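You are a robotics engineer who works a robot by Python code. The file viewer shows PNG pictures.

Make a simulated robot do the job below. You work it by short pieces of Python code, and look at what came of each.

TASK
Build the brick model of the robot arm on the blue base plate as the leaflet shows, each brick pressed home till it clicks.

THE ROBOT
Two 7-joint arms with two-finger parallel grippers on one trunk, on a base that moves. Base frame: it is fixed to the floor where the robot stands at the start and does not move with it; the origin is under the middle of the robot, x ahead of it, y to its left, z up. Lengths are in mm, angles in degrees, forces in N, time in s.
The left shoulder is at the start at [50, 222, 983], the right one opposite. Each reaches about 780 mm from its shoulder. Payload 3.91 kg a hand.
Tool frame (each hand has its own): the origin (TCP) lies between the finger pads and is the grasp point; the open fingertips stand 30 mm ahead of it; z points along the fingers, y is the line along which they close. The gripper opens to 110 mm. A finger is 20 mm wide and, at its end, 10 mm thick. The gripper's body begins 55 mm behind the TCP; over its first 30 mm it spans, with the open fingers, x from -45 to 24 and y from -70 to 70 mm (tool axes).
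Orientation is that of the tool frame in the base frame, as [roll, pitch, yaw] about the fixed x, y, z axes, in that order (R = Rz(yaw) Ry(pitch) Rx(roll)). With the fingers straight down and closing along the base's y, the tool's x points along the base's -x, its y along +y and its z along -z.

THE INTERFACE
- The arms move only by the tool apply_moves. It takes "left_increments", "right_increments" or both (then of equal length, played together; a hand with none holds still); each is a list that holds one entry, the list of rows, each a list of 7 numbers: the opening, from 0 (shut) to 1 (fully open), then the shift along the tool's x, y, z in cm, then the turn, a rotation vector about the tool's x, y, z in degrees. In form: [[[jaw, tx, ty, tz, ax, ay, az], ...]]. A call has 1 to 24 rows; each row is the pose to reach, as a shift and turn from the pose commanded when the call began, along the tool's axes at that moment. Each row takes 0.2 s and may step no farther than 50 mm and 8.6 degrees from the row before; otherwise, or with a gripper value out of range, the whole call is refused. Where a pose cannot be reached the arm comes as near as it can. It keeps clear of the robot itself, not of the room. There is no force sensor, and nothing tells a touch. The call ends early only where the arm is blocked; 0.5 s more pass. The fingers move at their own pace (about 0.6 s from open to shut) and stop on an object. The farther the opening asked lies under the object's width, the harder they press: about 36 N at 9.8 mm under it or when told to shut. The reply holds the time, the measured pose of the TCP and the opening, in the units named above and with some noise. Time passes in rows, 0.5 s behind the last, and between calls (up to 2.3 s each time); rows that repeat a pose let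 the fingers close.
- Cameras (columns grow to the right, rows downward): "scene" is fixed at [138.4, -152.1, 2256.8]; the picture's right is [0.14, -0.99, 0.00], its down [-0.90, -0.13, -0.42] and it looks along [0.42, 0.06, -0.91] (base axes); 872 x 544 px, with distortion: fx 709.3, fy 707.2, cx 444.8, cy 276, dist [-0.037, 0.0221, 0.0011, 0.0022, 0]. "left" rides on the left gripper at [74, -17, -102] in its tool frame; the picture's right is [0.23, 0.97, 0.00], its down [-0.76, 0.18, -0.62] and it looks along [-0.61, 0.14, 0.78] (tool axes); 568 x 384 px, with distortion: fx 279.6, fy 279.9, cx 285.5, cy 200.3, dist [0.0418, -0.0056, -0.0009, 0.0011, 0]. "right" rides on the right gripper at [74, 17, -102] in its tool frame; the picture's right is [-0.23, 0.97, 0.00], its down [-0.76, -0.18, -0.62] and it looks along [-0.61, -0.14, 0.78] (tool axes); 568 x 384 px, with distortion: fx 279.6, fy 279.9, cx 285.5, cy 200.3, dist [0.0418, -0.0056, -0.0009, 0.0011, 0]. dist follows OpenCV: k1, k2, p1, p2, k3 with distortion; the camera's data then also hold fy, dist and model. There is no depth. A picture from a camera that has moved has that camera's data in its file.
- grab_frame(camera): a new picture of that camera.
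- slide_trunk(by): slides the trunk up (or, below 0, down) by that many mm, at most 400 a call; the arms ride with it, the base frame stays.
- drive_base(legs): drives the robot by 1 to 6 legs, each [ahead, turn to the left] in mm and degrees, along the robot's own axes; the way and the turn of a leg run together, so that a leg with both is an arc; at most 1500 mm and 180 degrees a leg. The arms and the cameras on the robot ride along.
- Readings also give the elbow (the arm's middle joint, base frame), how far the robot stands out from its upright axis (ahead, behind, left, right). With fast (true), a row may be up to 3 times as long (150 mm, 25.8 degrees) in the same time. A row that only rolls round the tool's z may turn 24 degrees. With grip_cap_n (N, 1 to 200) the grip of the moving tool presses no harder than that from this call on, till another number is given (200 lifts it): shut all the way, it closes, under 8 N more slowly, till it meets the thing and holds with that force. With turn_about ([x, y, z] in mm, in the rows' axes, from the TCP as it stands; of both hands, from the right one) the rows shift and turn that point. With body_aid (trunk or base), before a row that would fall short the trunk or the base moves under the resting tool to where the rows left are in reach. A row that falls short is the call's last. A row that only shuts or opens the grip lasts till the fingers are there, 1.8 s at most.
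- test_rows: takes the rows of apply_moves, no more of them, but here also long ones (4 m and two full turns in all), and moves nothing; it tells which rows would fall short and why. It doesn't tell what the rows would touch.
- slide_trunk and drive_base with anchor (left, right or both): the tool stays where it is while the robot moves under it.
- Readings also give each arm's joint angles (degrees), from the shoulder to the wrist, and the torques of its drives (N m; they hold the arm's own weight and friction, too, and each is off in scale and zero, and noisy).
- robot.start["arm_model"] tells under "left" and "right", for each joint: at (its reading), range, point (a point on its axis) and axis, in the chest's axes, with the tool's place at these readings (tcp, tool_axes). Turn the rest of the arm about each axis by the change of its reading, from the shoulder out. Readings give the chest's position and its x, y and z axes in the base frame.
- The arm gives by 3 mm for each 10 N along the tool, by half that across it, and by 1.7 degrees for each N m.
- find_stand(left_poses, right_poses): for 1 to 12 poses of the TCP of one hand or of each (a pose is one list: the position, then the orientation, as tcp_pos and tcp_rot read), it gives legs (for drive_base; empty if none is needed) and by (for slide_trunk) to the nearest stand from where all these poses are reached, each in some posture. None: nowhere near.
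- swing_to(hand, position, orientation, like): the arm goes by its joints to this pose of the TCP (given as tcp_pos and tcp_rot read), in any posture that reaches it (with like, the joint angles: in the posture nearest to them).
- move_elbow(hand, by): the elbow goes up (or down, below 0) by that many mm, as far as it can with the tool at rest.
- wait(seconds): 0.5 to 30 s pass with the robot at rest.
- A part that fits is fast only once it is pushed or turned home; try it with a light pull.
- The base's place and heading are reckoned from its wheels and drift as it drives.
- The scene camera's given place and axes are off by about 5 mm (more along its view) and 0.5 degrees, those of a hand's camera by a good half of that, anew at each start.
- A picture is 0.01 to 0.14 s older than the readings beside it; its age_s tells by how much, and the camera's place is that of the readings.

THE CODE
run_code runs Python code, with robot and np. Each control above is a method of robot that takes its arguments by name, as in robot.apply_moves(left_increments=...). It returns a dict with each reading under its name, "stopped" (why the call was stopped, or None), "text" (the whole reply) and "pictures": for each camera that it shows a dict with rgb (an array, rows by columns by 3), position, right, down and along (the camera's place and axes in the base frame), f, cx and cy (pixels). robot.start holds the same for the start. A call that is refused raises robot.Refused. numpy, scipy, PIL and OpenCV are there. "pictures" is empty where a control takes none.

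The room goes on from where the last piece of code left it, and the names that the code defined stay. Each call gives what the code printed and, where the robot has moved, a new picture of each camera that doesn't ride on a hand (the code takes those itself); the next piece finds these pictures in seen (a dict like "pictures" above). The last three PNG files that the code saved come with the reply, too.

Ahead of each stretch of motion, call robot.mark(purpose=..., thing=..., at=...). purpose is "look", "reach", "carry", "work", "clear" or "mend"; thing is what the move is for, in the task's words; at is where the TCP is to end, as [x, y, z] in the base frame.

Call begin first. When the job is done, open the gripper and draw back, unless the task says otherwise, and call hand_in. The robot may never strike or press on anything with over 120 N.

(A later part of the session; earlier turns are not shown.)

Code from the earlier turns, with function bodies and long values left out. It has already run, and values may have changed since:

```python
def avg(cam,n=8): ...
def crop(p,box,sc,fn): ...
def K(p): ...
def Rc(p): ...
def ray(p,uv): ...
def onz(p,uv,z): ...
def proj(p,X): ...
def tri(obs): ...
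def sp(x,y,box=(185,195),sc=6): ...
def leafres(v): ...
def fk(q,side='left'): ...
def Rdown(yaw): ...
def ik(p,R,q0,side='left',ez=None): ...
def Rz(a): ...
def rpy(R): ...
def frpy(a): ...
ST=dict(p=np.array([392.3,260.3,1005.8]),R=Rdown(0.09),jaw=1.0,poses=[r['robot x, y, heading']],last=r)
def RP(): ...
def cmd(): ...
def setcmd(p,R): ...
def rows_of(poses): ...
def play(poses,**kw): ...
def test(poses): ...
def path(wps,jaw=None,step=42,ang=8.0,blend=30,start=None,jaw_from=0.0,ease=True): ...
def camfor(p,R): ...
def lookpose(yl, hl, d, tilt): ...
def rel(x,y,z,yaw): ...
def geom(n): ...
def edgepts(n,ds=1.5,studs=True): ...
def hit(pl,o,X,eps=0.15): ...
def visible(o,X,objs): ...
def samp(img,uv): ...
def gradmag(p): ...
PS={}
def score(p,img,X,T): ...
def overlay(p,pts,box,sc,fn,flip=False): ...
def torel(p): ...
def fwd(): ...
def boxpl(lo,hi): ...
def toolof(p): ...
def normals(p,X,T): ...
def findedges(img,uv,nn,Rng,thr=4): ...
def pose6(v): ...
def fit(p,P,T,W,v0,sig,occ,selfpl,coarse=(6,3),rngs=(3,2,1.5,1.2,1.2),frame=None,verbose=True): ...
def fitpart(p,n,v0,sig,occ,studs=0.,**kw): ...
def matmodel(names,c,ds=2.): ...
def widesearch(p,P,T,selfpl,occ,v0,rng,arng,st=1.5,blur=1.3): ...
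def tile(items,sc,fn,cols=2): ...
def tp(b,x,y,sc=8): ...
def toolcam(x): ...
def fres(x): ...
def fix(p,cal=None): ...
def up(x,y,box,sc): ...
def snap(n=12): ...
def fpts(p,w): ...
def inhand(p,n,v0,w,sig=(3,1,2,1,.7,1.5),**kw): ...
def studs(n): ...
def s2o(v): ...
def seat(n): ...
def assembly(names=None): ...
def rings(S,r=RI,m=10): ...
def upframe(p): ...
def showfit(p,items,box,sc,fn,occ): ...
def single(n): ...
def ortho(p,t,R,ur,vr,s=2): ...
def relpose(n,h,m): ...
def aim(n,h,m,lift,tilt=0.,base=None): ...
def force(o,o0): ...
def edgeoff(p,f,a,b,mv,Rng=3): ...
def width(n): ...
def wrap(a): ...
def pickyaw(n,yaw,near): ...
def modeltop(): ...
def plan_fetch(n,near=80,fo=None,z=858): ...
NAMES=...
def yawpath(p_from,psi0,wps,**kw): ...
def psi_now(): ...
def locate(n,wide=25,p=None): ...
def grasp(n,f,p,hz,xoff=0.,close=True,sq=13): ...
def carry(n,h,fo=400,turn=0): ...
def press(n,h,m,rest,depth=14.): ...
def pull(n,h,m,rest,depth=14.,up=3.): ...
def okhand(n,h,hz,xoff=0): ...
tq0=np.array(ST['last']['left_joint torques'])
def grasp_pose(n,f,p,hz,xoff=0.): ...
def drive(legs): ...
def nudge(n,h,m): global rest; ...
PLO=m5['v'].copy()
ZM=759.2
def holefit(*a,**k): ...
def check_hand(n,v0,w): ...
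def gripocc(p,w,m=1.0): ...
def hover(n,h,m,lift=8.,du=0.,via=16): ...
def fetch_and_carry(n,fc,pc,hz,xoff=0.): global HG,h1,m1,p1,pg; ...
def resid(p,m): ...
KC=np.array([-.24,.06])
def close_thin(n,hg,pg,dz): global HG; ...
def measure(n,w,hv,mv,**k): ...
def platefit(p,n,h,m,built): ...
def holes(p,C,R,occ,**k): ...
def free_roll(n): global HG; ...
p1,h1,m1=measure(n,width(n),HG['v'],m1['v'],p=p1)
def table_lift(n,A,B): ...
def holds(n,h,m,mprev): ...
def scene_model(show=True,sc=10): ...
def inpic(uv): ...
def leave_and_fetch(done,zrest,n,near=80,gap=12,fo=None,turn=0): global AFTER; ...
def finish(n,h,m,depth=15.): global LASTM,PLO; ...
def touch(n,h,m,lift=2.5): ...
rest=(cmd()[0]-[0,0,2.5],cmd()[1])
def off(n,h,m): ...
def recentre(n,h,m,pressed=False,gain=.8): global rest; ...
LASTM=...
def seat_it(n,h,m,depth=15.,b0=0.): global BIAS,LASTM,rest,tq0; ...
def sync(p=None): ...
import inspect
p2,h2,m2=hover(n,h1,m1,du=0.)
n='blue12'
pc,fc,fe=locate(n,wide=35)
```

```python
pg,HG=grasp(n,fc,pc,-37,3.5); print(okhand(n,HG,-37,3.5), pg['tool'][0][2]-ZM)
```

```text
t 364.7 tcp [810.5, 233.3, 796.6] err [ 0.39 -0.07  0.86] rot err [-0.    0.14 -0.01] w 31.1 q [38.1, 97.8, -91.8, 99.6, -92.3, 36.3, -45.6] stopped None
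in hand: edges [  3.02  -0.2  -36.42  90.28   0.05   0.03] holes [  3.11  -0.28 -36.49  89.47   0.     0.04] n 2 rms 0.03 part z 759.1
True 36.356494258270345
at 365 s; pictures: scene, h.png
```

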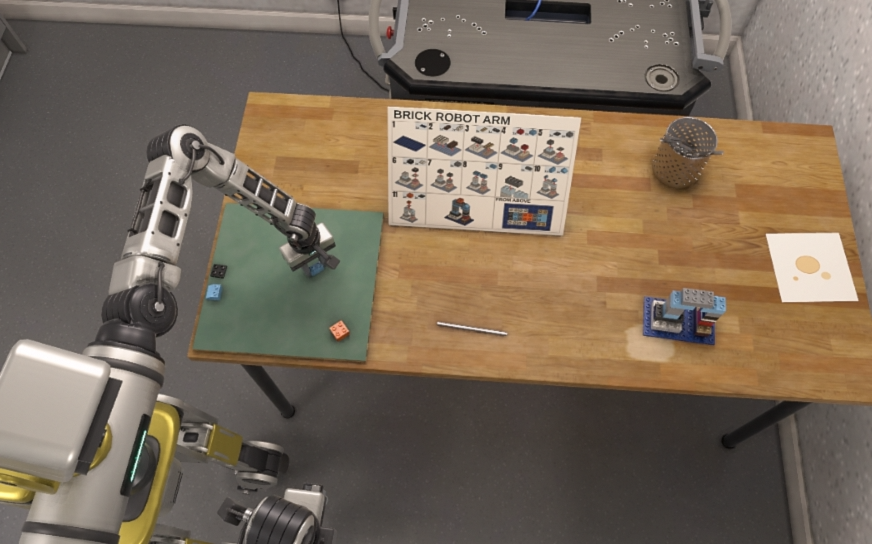

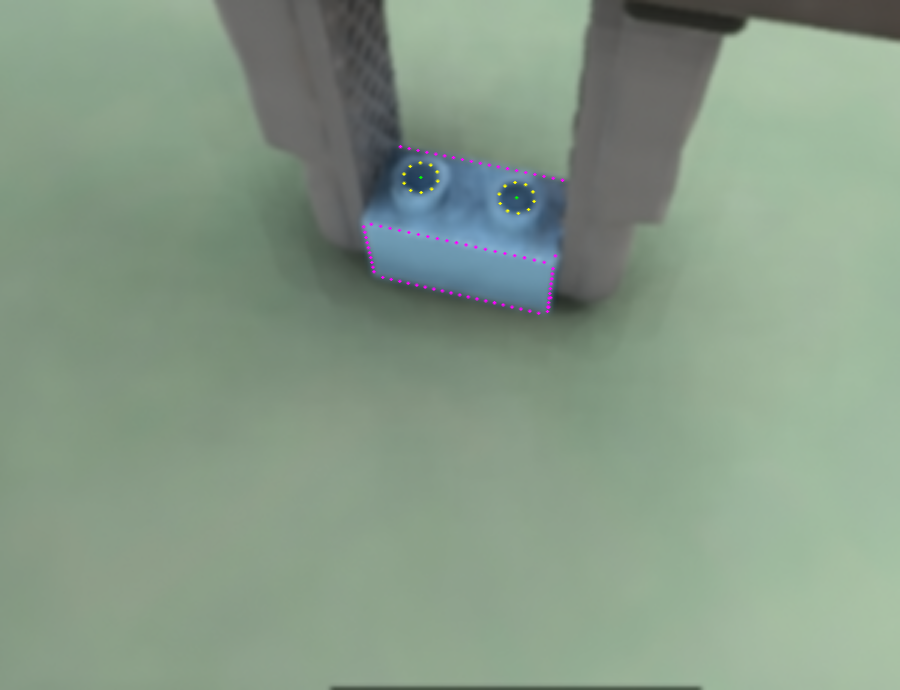

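```python
from PIL import Image,ImageDraw
Ft,FR=upframe(pg)
x0,y0,x1,y1=240,20,370,130;sc=9
im=Image.fromarray(np.clip((pg['rgb'][y0:y1,x0:x1]/255.)**.7*290,0,255).astype(np.uint8)).resize(((x1-x0)*sc,(y1-y0)*sc),Image.BICUBIC);dr=ImageDraw.Draw(im)
for x,col in((10,'red'),(8,'yellow')):
  for y in(-15.6,15.6):
    X=np.array([[x,y,z] for z in np.arange(-33,0,1.)])@FR.T+Ft
    for u,v in (proj(pg,X)-[x0,y0]+.5)*sc: dr.ellipse([u-1.5,v-1.5,u+1.5,v+1.5],fill=col)
im.save('o.png')
```

```text
at 365 s; pictures: o.png
```

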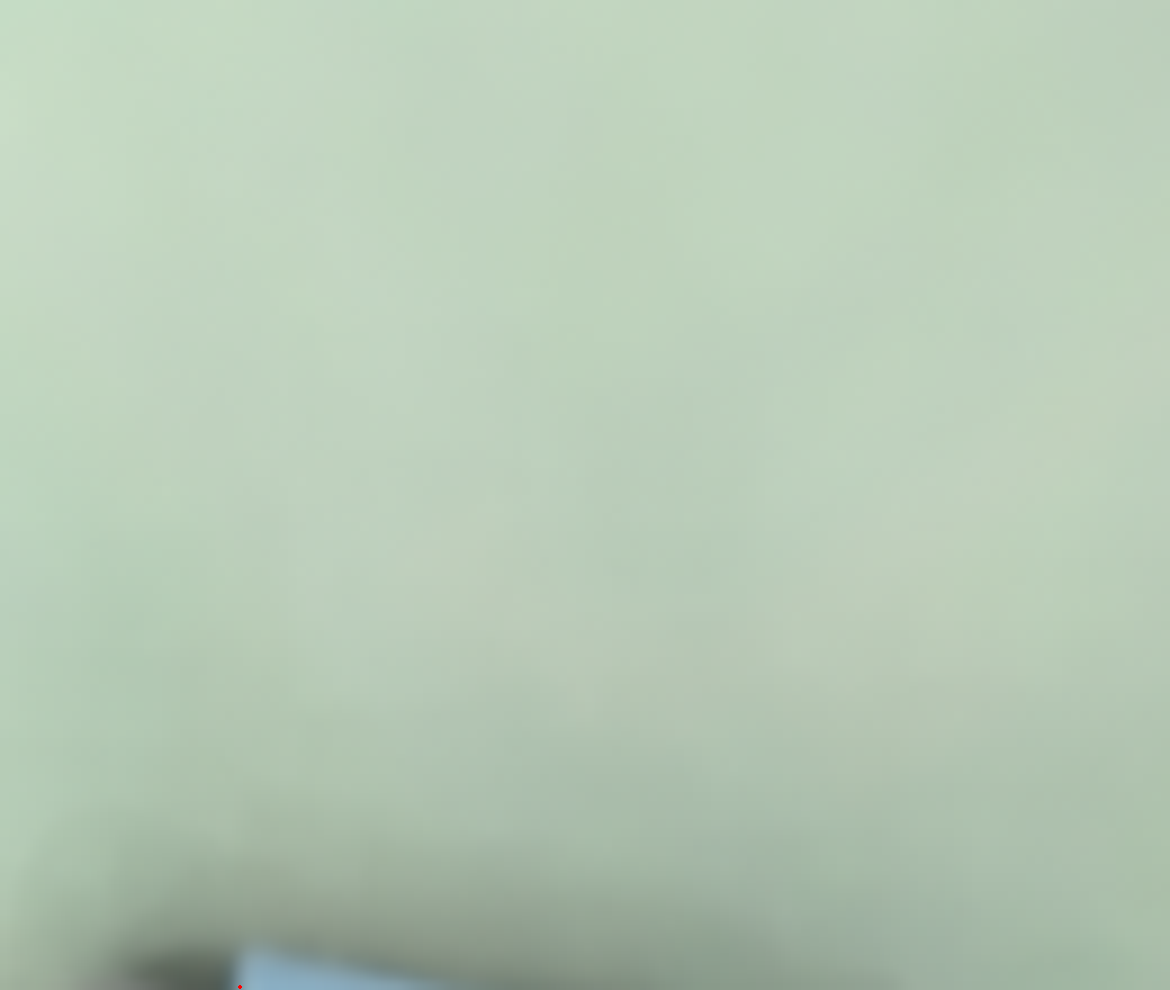

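```python
x0,y0,x1,y1=235,115,365,225;sc=9
im=Image.fromarray(np.clip((pg['rgb'][y0:y1,x0:x1]/255.)**.7*290,0,255).astype(np.uint8)).resize(((x1-x0)*sc,(y1-y0)*sc),Image.BICUBIC);dr=ImageDraw.Draw(im)
for x,col in((10,'red'),(8,'yellow')):
  for y in(-15.6,15.6):
    X=np.array([[x,y,z] for z in np.arange(-33,0,1.)])@FR.T+Ft
    for u,v in (proj(pg,X)-[x0,y0]+.5)*sc: dr.ellipse([u-1.5,v-1.5,u+1.5,v+1.5],fill=col)
im.rotate(180).save('o.png')
```

```text
at 365 s; pictures: o.png
```

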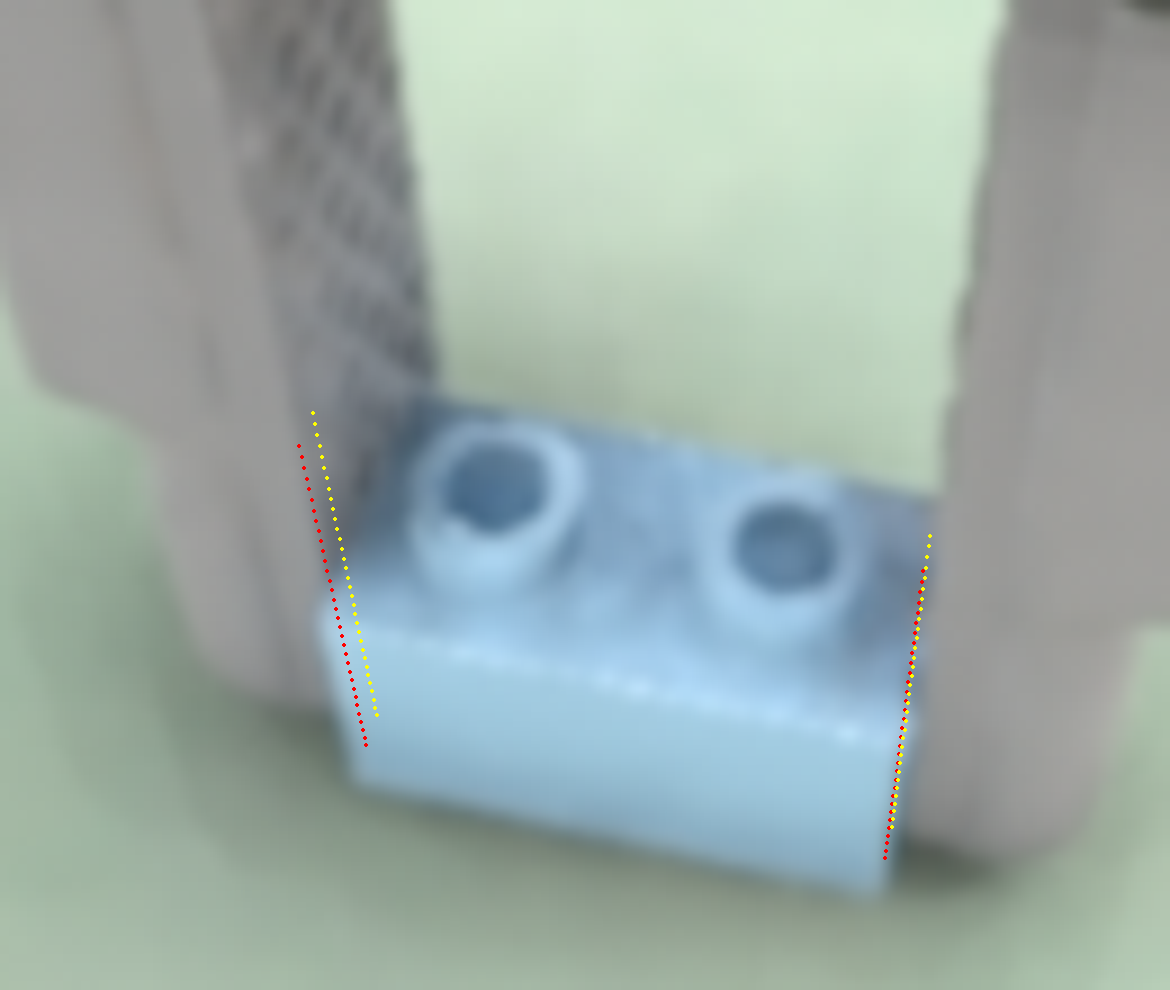

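```python
carry(n,HG);p1,h1,m1=measure(n,width(n),HG['v'],PLO,wide=28); resid(p1,m1)
```

```text
carry blue12 drive 601 rel [400.   491.44 946.69] rows 8
t 366.8 tcp [787.8, 39.1, 946.5] err [ 1.12  0.09 -0.19] rot err [-0.11  0.2   0.43] w 30.9 q [54.5, 79.7, -61.0, 88.6, -95.7, 83.7, 6.0] stopped None
t 370.3 base [307.8, -204.0, -86.9] tcp [824.4, -571.7, 945.4] [179.7, -0.2, -88.3] stopped None
hand [  3.11  -0.26 -36.52  89.53   0.     0.02] n 2 rms 0.01 | plate [ 835.08 -610.35  746.87  -88.16   -0.01   -0.15] n 11 rms 0.10 
  rel [  5.27 -10.34  40.79] [-0.22 -0.07 -0.69]
   plate 5 [-0.01 -0.08] [0.08 0.12]
   grey24 6 [-0.01 -0.01] [0.02 0.06]
at 370 s; pictures: scene, l.png
```

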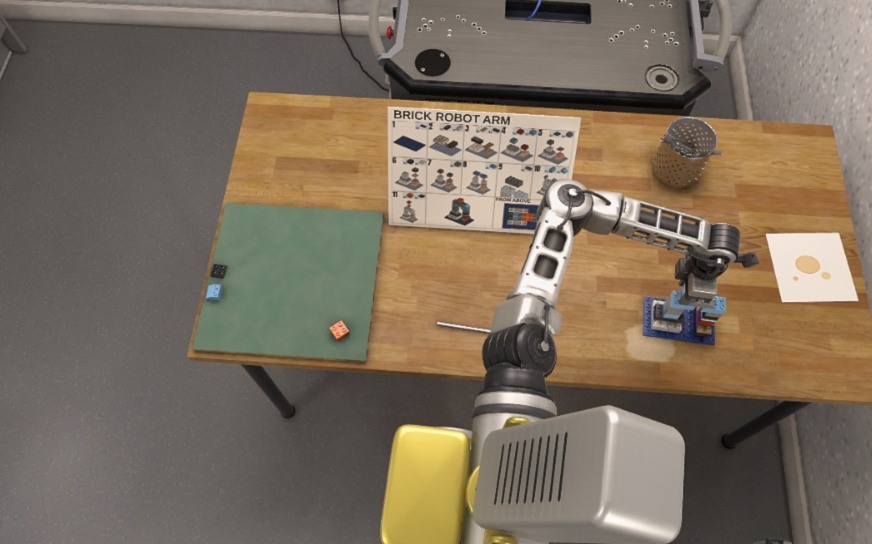

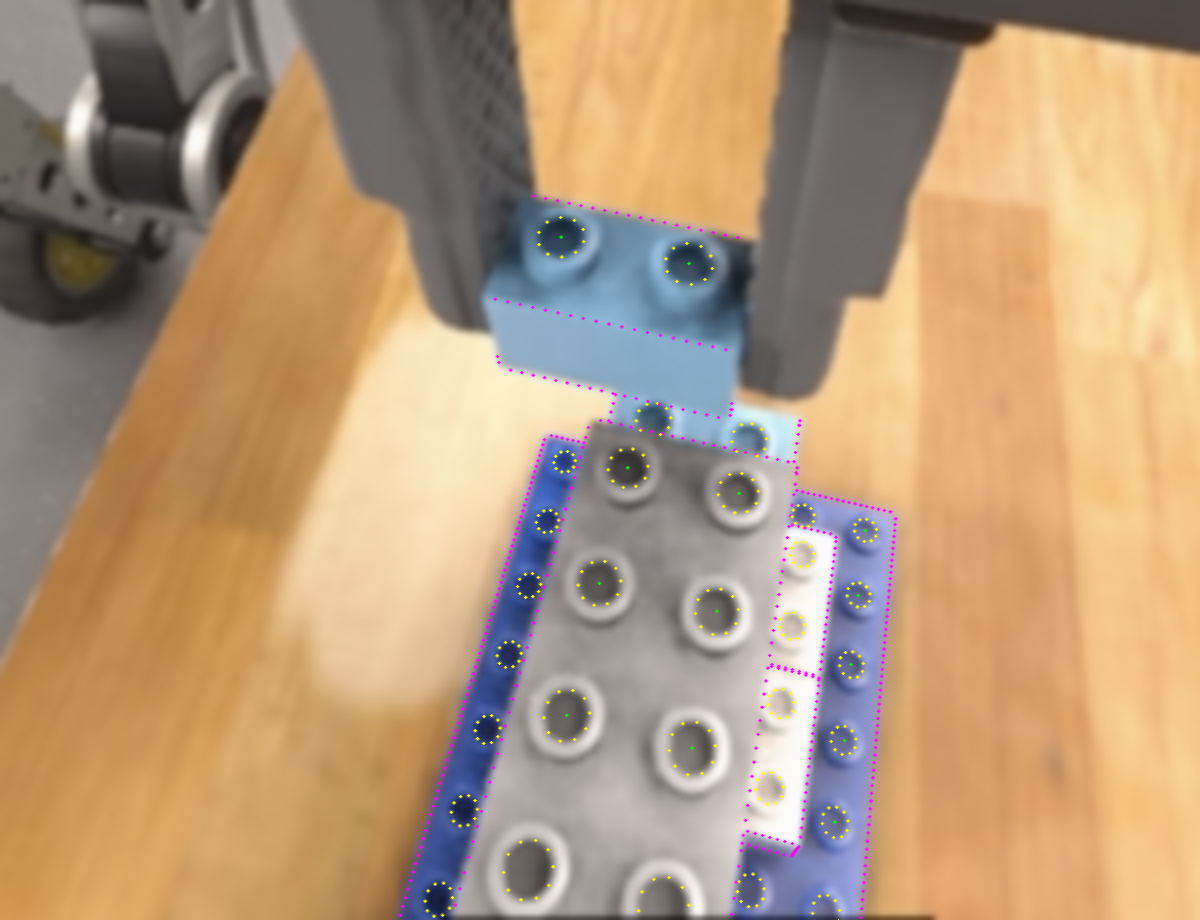

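```python
p2,h2,m2=hover(n,h1,m1,du=-2.2,via=19); resid(p2,m2)
```

```text
t 371.3 tcp [833.8, -565.6, 913.1] err [-0.43 -1.4   0.35] rot err [ 0.11 -0.15 -0.15] w 30.9 q [50.5, 79.9, -62.8, 86.7, -95.6, 77.7, 4.5] stopped None
hand [  3.12  -0.25 -36.52  89.55   0.     0.02] n 2 rms 0.02 | plate [ 836.04 -609.41  746.97  -88.2     0.04   -0.09] n 15 rms 0.11 
  rel [-1.79 -0.57  7.86] [-0.22 -0.05 -0.05]
   plate 5 [ 0.07 -0.04] [0.06 0.16]
   whiteA 2 [-0.06  0.12] [0.05 0.03]
   whiteB 2 [-0.01 -0.01] [0. 0.]
   grey24 6 [ 0. -0.] [0.01 0.03]
at 371 s; pictures: scene, l.png
```

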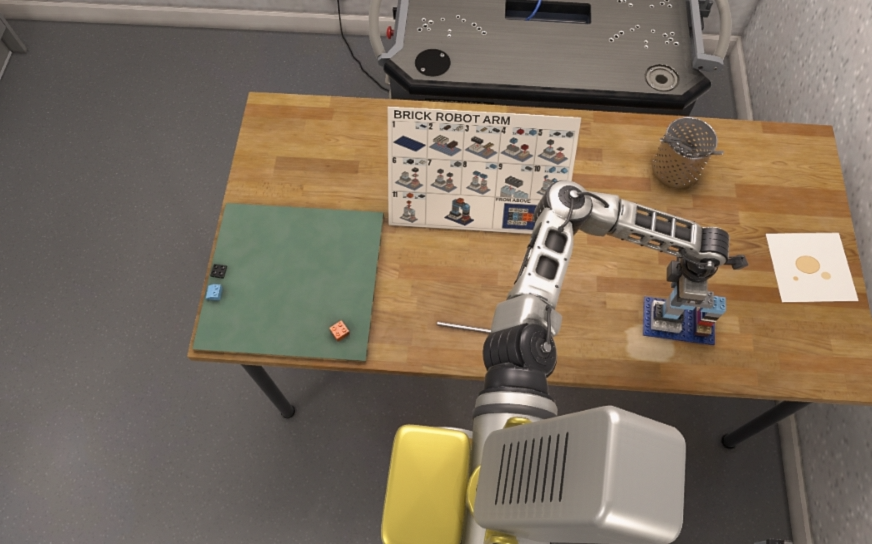

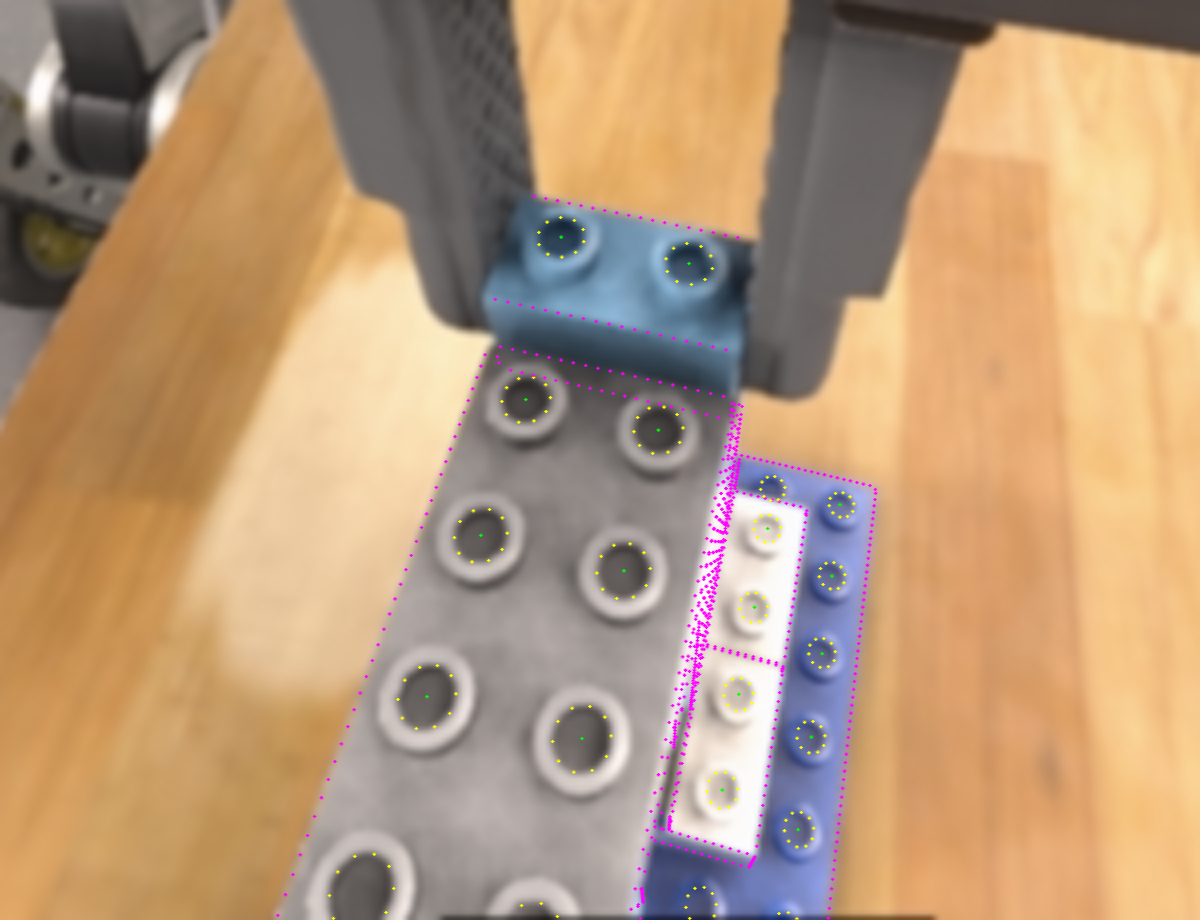

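```python
ok=seat_it(n,h2,m2,depth=13.,b0=0.)
```

```text
t 372.3 tcp [833.4, -565.3, 907.6] err [-1.38  0.94  0.91] rot err [-0.02  0.05 -0.29] w 30.9 q [50.2, 79.2, -63.0, 85.7, -95.9, 77.1, 4.0] stopped None
hand [  3.09  -0.24 -36.55  89.52   0.     0.02] n 2 rms 0.02 | plate [ 835.   -609.79  746.99  -88.4     0.01   -0.14] n 14 rms 0.09 
  rel [-0.32 -0.08  2.76] [-0.21 -0.06  0.03]
t 373.2 tcp [833.6, -565.0, 903.9] err [-1.82 -1.84 12.01] rot err [-0.71 -0.07 -0.29] w 30.9 q [49.3, 79.3, -63.1, 85.6, -95.9, 75.4, 3.9] stopped None
hand [  3.12  -0.24 -36.53  89.53   0.     0.02] n 2 rms 0.02 | plate [ 835.83 -609.49  746.13  -88.4    -0.02   -0.1 ] n 15 rms 0.10 
  rel [-0.33 -0.06 -0.5 ] [-0.07 -0.75  0.08]
  force [ -0.71   1.51 -22.09] wrist [-0.1   0.21]
t 374.2 tcp [835.1, -565.5, 910.7] err [0.29 0.82 2.01] rot err [-0.02  0.05 -0.19] w 30.9 q [50.1, 79.2, -62.7, 85.7, -95.9, 77.5, 4.0] stopped None
hand [  3.14  -0.25 -36.48  89.55   0.     0.02] n 2 rms 0.01 | plate [ 835.83 -606.33  750.33  -88.18   -0.12    1.82] n 16 rms 0.10 
  rel [-0.29 -0.12 -0.35] [-0.11 -1.89 -0.12]
pull: gap -0.35 (pressed -0.50), model lifted 4.3 (fit 0.13) HOLDS
travel under the press 3.26
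at 374 s; pictures: scene, pressed.png, l.png
```

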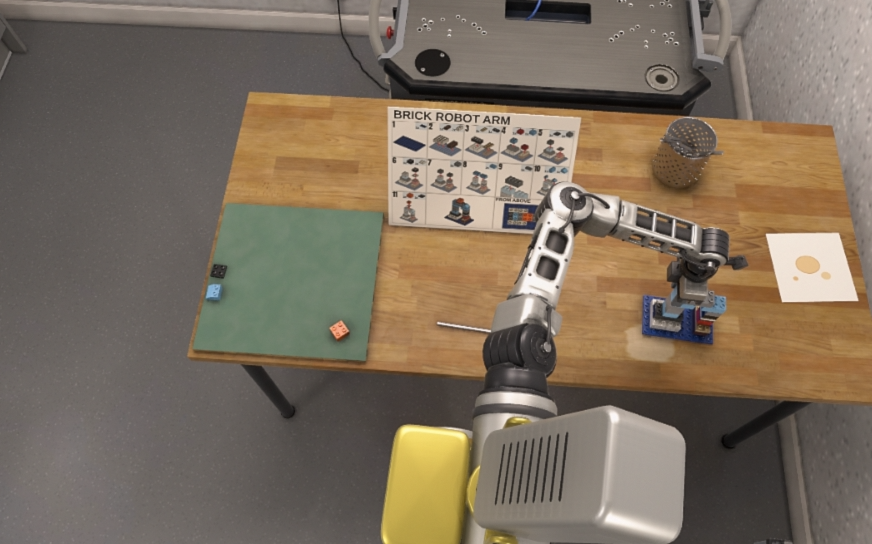

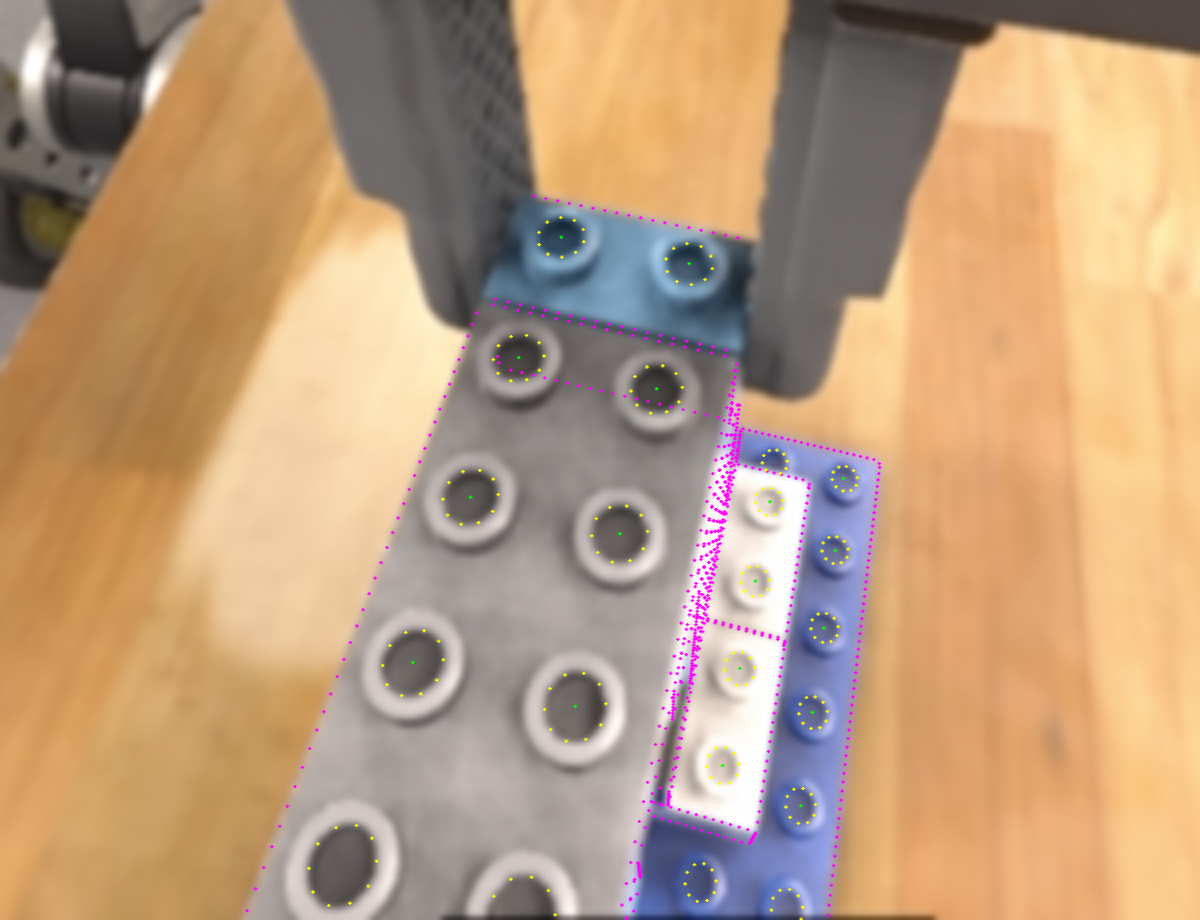

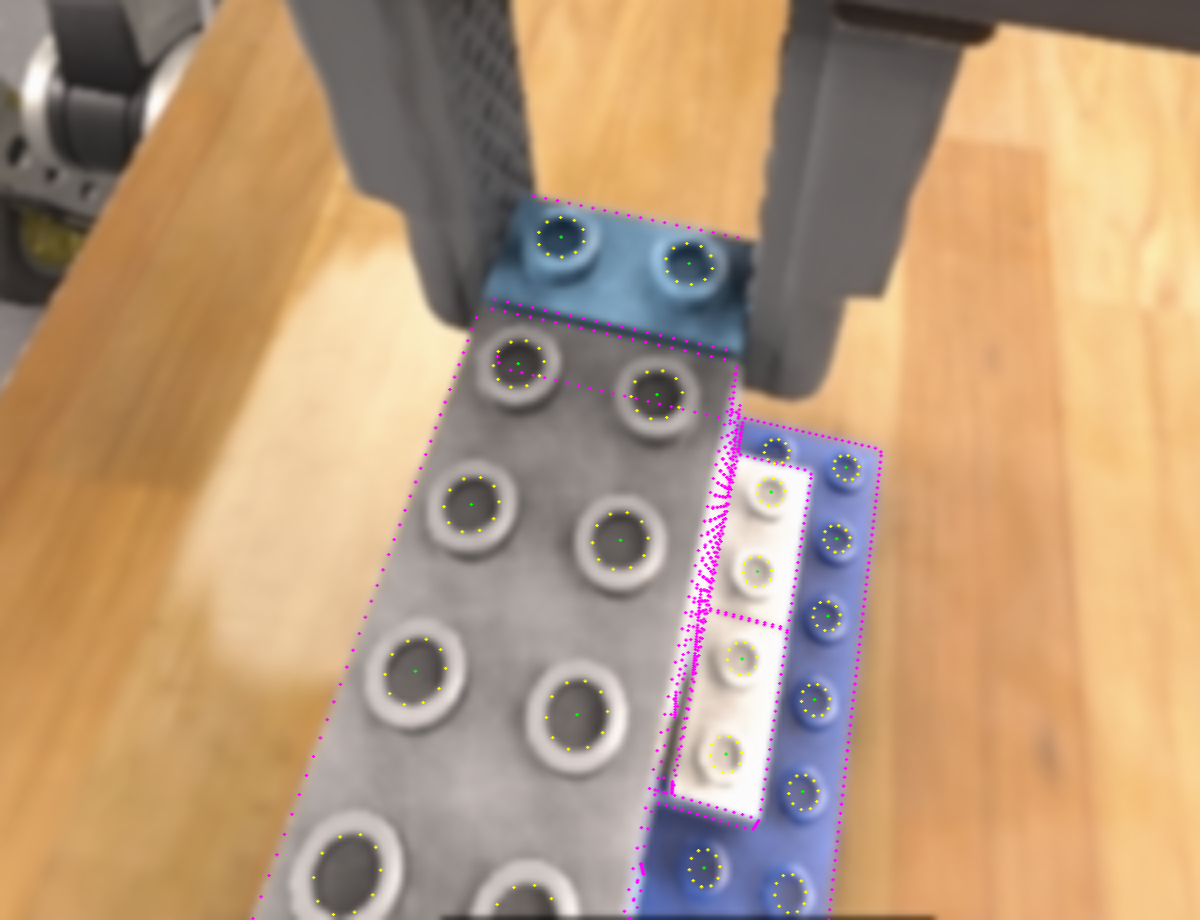

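```python
rest=(rest[0]+Rz(PLO[3])[:,0]*-1.5,rest[1])
p_,R_=rest;j=ST['jaw'];c=Rz(RP()[2])@np.r_[KC,-1.]
robot.mark(purpose='work',thing=NAMES[n],at=p_.round().tolist())
play([(p_+[0,0,.5],R_,j)]+[(p_+c*z,R_,j) for z in(2,7,13,13)])
LASTM=measure(n,width(n),LASTM[1]['v'],LASTM[2]['v']);print(force(ST['last'],tq0));resid(LASTM[0],LASTM[2]);PLO=LASTM[2]['v'].copy()
```

```text
t 375.3 tcp [835.5, -564.4, 904.8] err [ 0.13 -2.74 12.91] rot err [-0.51 -0.07 -0.09] w 30.9 q [49.0, 79.4, -62.8, 85.5, -95.8, 75.5, 3.7] stopped None
hand [  3.1   -0.23 -36.65  89.6    0.    -0.01] n 2 rms 0.05 | plate [ 835.06 -608.54  746.43  -88.04   -0.08   -0.22] n 15 rms 0.08 
  rel [-0.4  -0.14 -0.97] [-0.04 -0.58 -0.05]
[ -1.3    1.71 -20.32]
   plate 5 [ 0.05 -0.03] [0.08 0.08]
   whiteA 2 [-0.01  0.05] [0.02 0.01]
   whiteB 2 [ 0.02 -0.04] [0.02 0.07]
   grey24 6 [-0.   -0.01] [0.02 0.03]
at 375 s; pictures: scene, l.png
```

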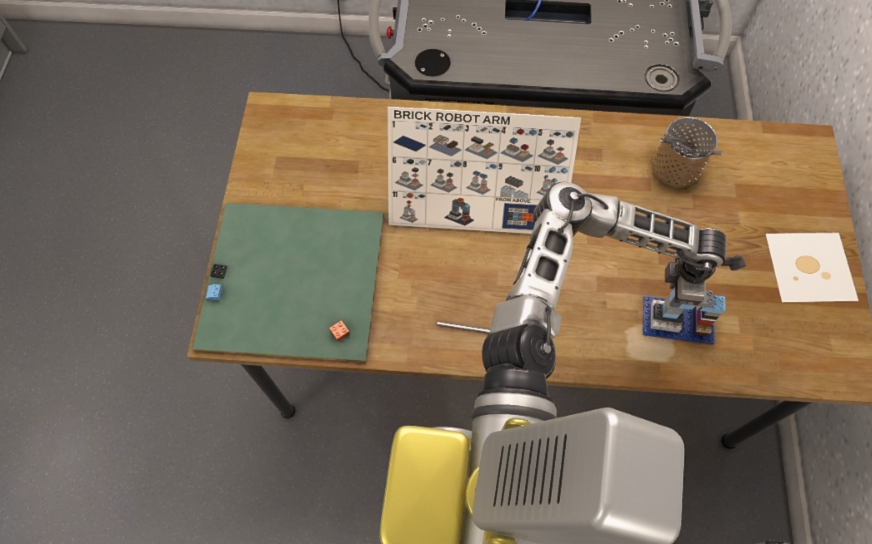

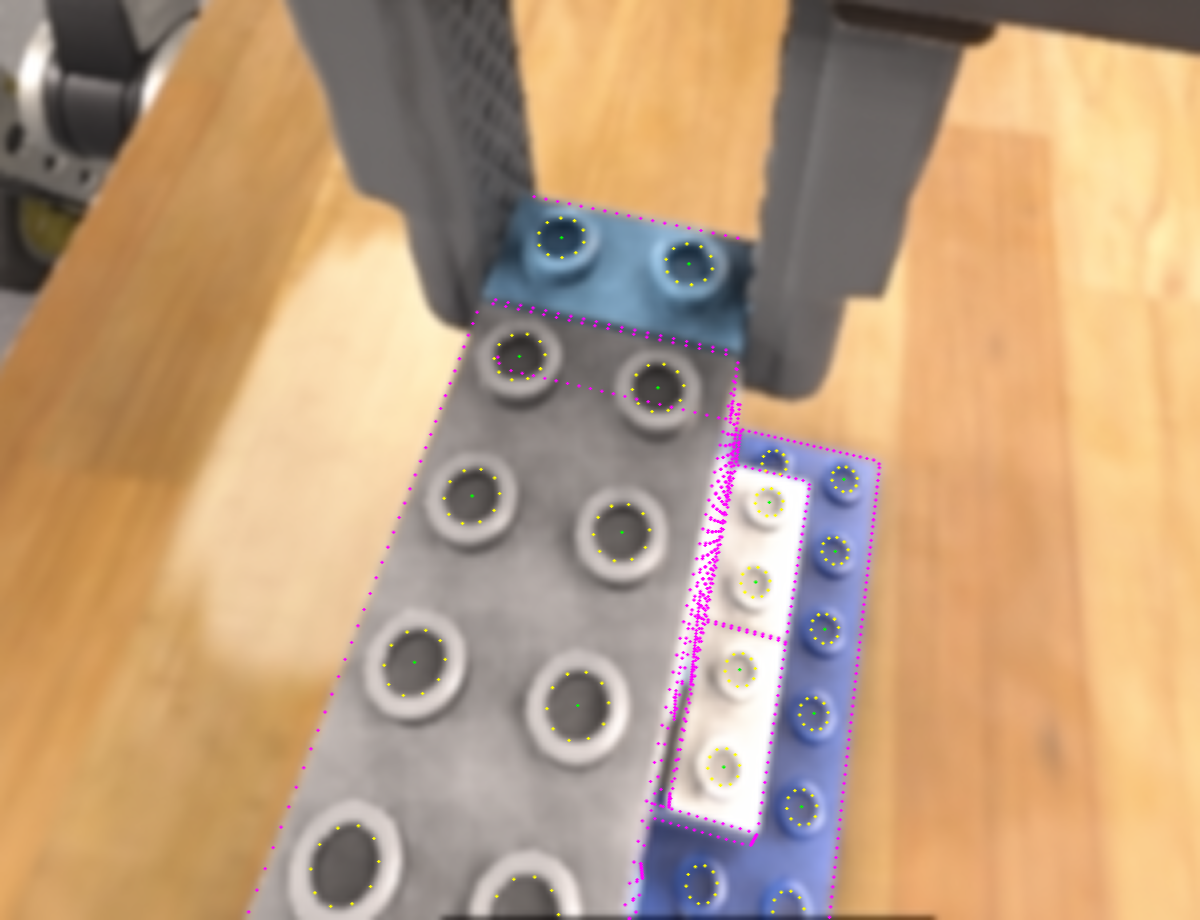

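```python
print(s2o(PS['slope']),torel(np.r_[s2o(PS['slope'])[:2],858]))
pp,RR=cmd();a0=psi_now()
for near in(-87,273):
  for fo in(200,260,320,380):
    tgt,d,pre,psi=plan_fetch('slope',near,fo)
    st=pp+[0,0,70]
    ps=[(st,RR,.4)]+[(st+(pre-st)*f,Rdown(a0+(psi-a0)*f),.4) for f in np.linspace(.1,1,10)]
    ps+=[(np.r_[pre[:2],ZM+34],Rdown(psi),.4),(np.r_[pre[:2]+20*fwd()[:2],ZM+34],Rdown(psi-5),.4),(np.r_[pre[:2]-20*fwd()[:2],ZM+34],Rdown(psi-5),.4)]
    t=robot.test_rows(left_increments=[rows_of(ps)])
    print(near,fo,round(d),torel(pre),round(psi),t['text'][:260].replace('\n',' | '))
```

```text
[701.25 447.64  97.12] [-629.82  428.1   858.  ]
-87 200 -830 [200.  428.1 858. ] -83 every row is in reach
-87 260 -890 [260.  428.1 858. ] -83 every row is in reach
-87 320 -950 [320.  428.1 858. ] -83 every row is in reach
-87 380 -1010 [380.  428.1 858. ] -83 every row is in reach
273 200 -830 [200.  428.1 858. ] 277 every row is in reach
273 260 -890 [260.  428.1 858. ] 277 every row is in reach
273 320 -950 [320.  428.1 858. ] 277 every row is in reach
273 380 -1010 [380.  428.1 858. ] 277 every row is in reach
at 375 s; pictures: scene
```

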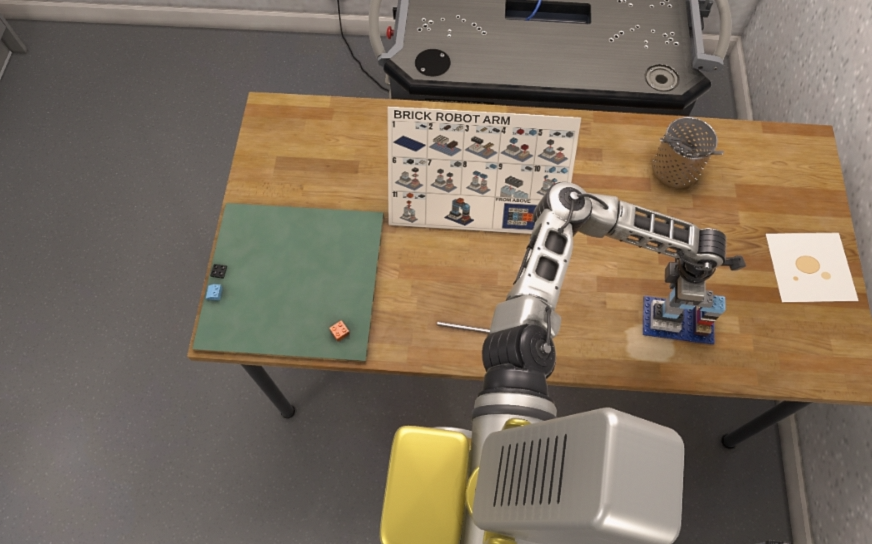

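```python
src=inspect.getsource(leave_and_fetch)
src=src.replace("fo=None,turn=0):","fo=None,turn=0,p0=None,dpsi=0):")
src=src.replace("psi-=turn\n","psi-=turn;psi+=dpsi\n    if p0 is not None: p=np.array(p0,float)\n")
src=src.replace("    a0=psi_now();st=","    if p0 is not None: first[0]=((p+cmd()[0])/2,R,ST['jaw'])\n    a0=psi_now();st=")
exec(src);SRC_LAF=src
leave_and_fetch('blue12',rest[0][2],'slope',near=-87,gap=12,fo=230,p0=rest[0]-[0,0,1.],dpsi=16); n='slope'; pc,fc,fe=locate(n,wide=35)
```

```text
fetch slope drive -860 rel [230.  428.1 858. ] psi -66.9 rows 22
t 377.0 tcp [833.9, -564.9, 929.9] err [-0.86 -0.08  0.01] rot err [-0.12  0.05 -0.19] w 54.0 q [51.3, 80.7, -61.0, 87.5, -95.3, 80.3, 4.3] stopped None
released: plate [ 835.88 -608.95  747.72  -88.07   -0.     -0.18] 17 0.12 moved [ 0.82 -0.41]
   plate 5 [ 0.06 -0.24] [0.04 0.1 ]
   whiteA 2 [-0.04  0.12] [0.06 0.16]
   whiteB 2 [0.01 0.07] [0.   0.01]
   grey24 6 [0.01 0.01] [0.02 0.03]
   blue12 2 [-0.03 -0.02] [0.01 0.02]
t 381.7 tcp [746.0, -411.1, 859.7] err [-1.75 -0.17  1.7 ] rot err [ 0.03 -0.32 -0.02] w 44.1 q [35.3, 100.9, -77.0, 123.6, -107.7, 51.1, -130.1] stopped None
t 386.1 base [252.0, 650.8, -86.7] tcp [690.9, 442.7, 858.6] [179.7, 0.2, 113.1] stopped None
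shift [ 2.5 -9.5] turn 0.0 | edges [703.9  437.99 759.24  96.07] rms 0.47 n 177
holes [703.58 438.3  759.75  96.61] n 2 rms 0.04 sd [0.41 0.47 1.18 0.62]
tool [689.3  440.25 859.25] cmd [690.1  441.47 858.93]
at 386 s; pictures: scene, after.png, l.png
```

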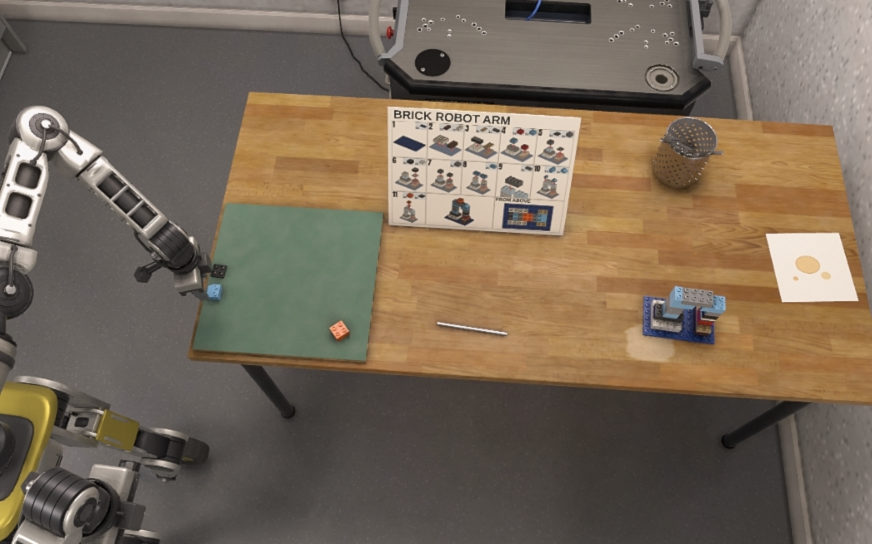

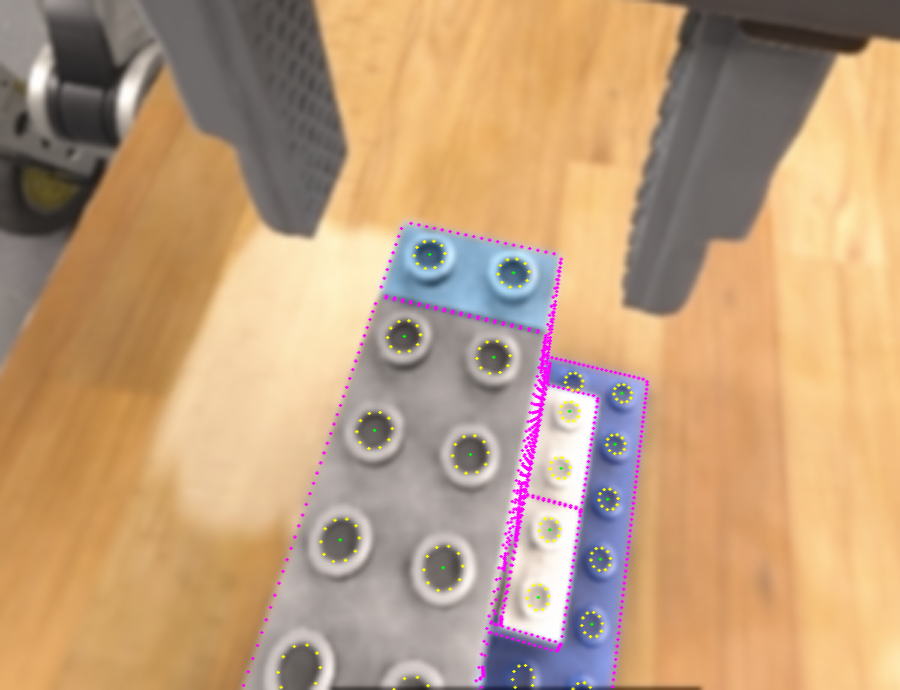

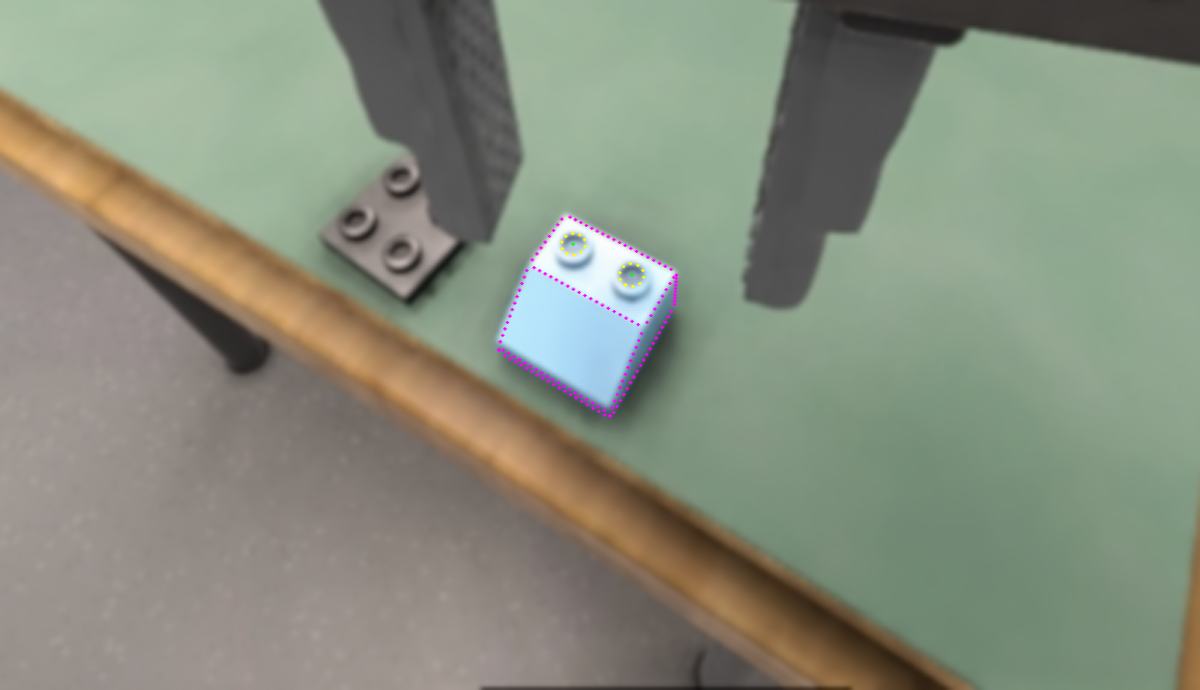

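```python
fc2=dict(fc);fc2['t']=np.r_[(fc['t'][:2]+fe['t'][:2])/2,ZM]
pg,HG=grasp(n,fc2,pc,-37,2.2); print(okhand(n,HG,-37,2.2), pg['tool'][0][2]-ZM)
```

```text
t 388.0 tcp [705.1, 437.0, 795.5] err [ 0.31 -0.19 -0.37] rot err [-0.09 -0.11  0.12] w 30.9 q [30.4, 92.2, -79.9, 112.5, -111.9, 44.3, -146.9] stopped None
in hand: edges [  1.22  -0.5  -36.72   1.63  -0.02   0.01] holes [  1.7   -0.38 -36.3    0.21  -0.05   0.01] n 2 rms 0.07 part z 758.6
True 35.747537334474146
at 388 s; pictures: scene, h.png
```

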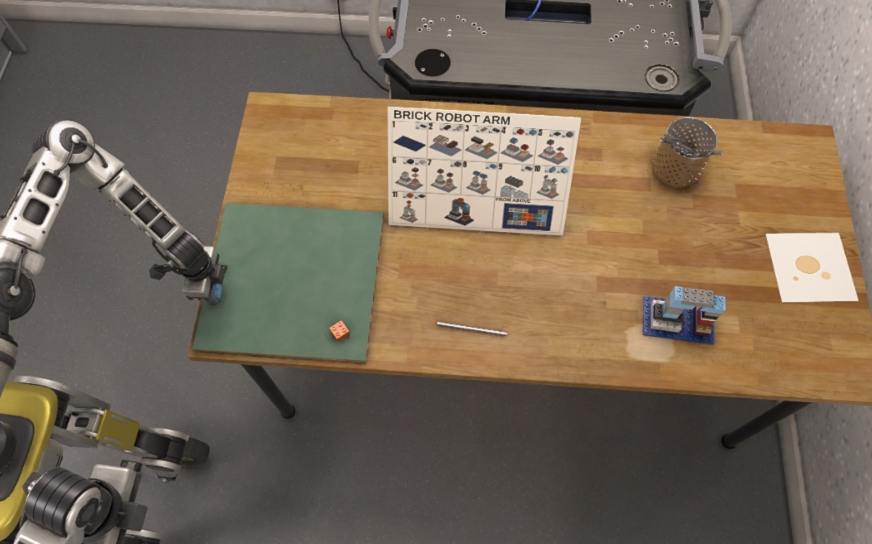

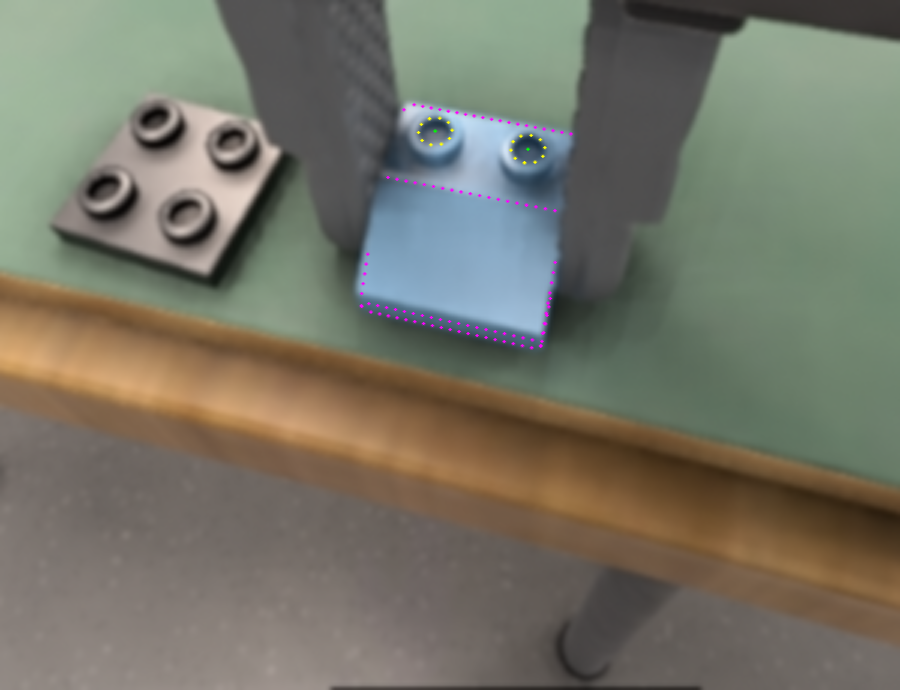

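```python
src=inspect.getsource(carry).replace("turn=0):","turn=0,dpsi=0):").replace("psi=(PLO[3]+180)-turn","psi=(PLO[3]+180)-turn+dpsi")
exec(src)
carry(n,HG,dpsi=-10);p1,h1,m1=measure(n,width(n),HG['v'],PLO,wide=28); resid(p1,m1)
```

```text
carry slope drive 937 rel [400.  509.3 946.5] rows 27
left hand would fall short: row 7, 8, 9, 10, 11, 12, 13, 14, 15 (row 7: joint 2, 5 at its end (1 is at the shoulder); short by 18.0 mm and 16.0 degrees; another posture of the arm reaches the last pose; with body_aid the robot looks for a place from which the rows are in reach)
Traceback (most recent call last):
  File "code122", line 3, in <module>
    carry(n,HG,dpsi=-10);p1,h1,m1=measure(n,width(n),HG['v'],PLO,wide=28); resid(p1,m1)
    ~~~~~^^^^^^^^^^^^^^^
RuntimeError: reach
at 388 s; pictures: scene
```

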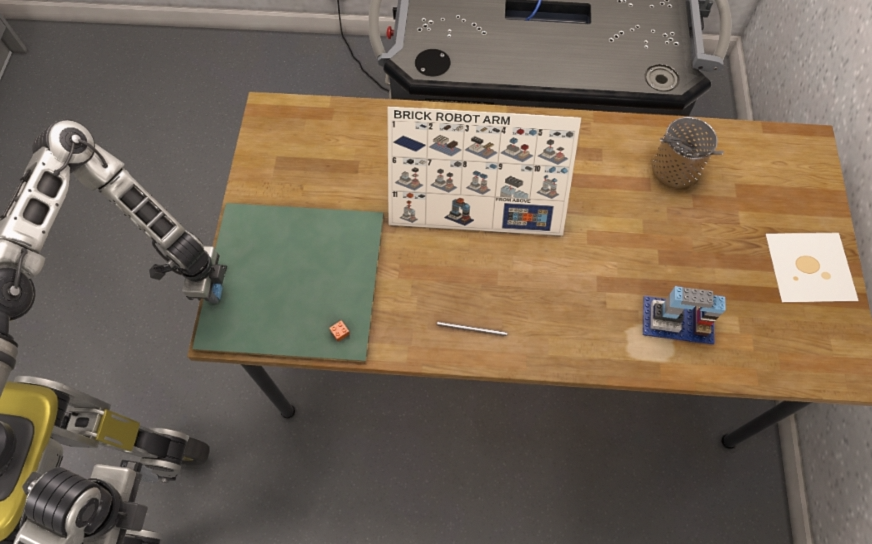

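```python
print(psi_now())
src=src.replace("a0=psi_now();","a0=(psi_now()+180)%360-180;")
exec(src)
carry(n,HG,dpsi=-6);p1,h1,m1=measure(n,width(n),HG['v'],PLO,wide=28); resid(p1,m1)
```

```text
276.57610955457784
carry slope drive 937 rel [400.  509.3 946.5] rows 24
t 393.3 tcp [784.9, 281.3, 945.4] err [ 1.41  0.77 -1.1 ] rot err [ 0.01  0.2  -0.23] w 30.9 q [52.8, 79.8, -58.8, 85.6, -95.6, 84.1, -3.2] stopped None
t 398.2 base [311.7, -267.3, -85.9] tcp [846.3, -626.4, 945.0] [179.9, 0.0, -93.6] stopped None
hand [  1.74  -0.3  -36.19  -0.12  -0.07   0.02] n 2 rms 0.05 | plate [ 837.64 -610.28  747.31  -87.67   -0.11   -0.15] n 16 rms 0.11 
  rel [-29.6    7.21  40.53] [-0.07  0.21 -5.98]
   plate 8 [-0.03 -0.05] [0.08 0.29]
   whiteB 1 [-0.03  0.07] [0. 0.]
   tanP 2 [0.04 0.1 ] [0.04 0.02]
   blue23A 4 [ 0.02 -0.02] [0.08 0.06]
   blue12 2 [0.   0.07] [0.03 0.05]
at 398 s; pictures: scene, l.png
```

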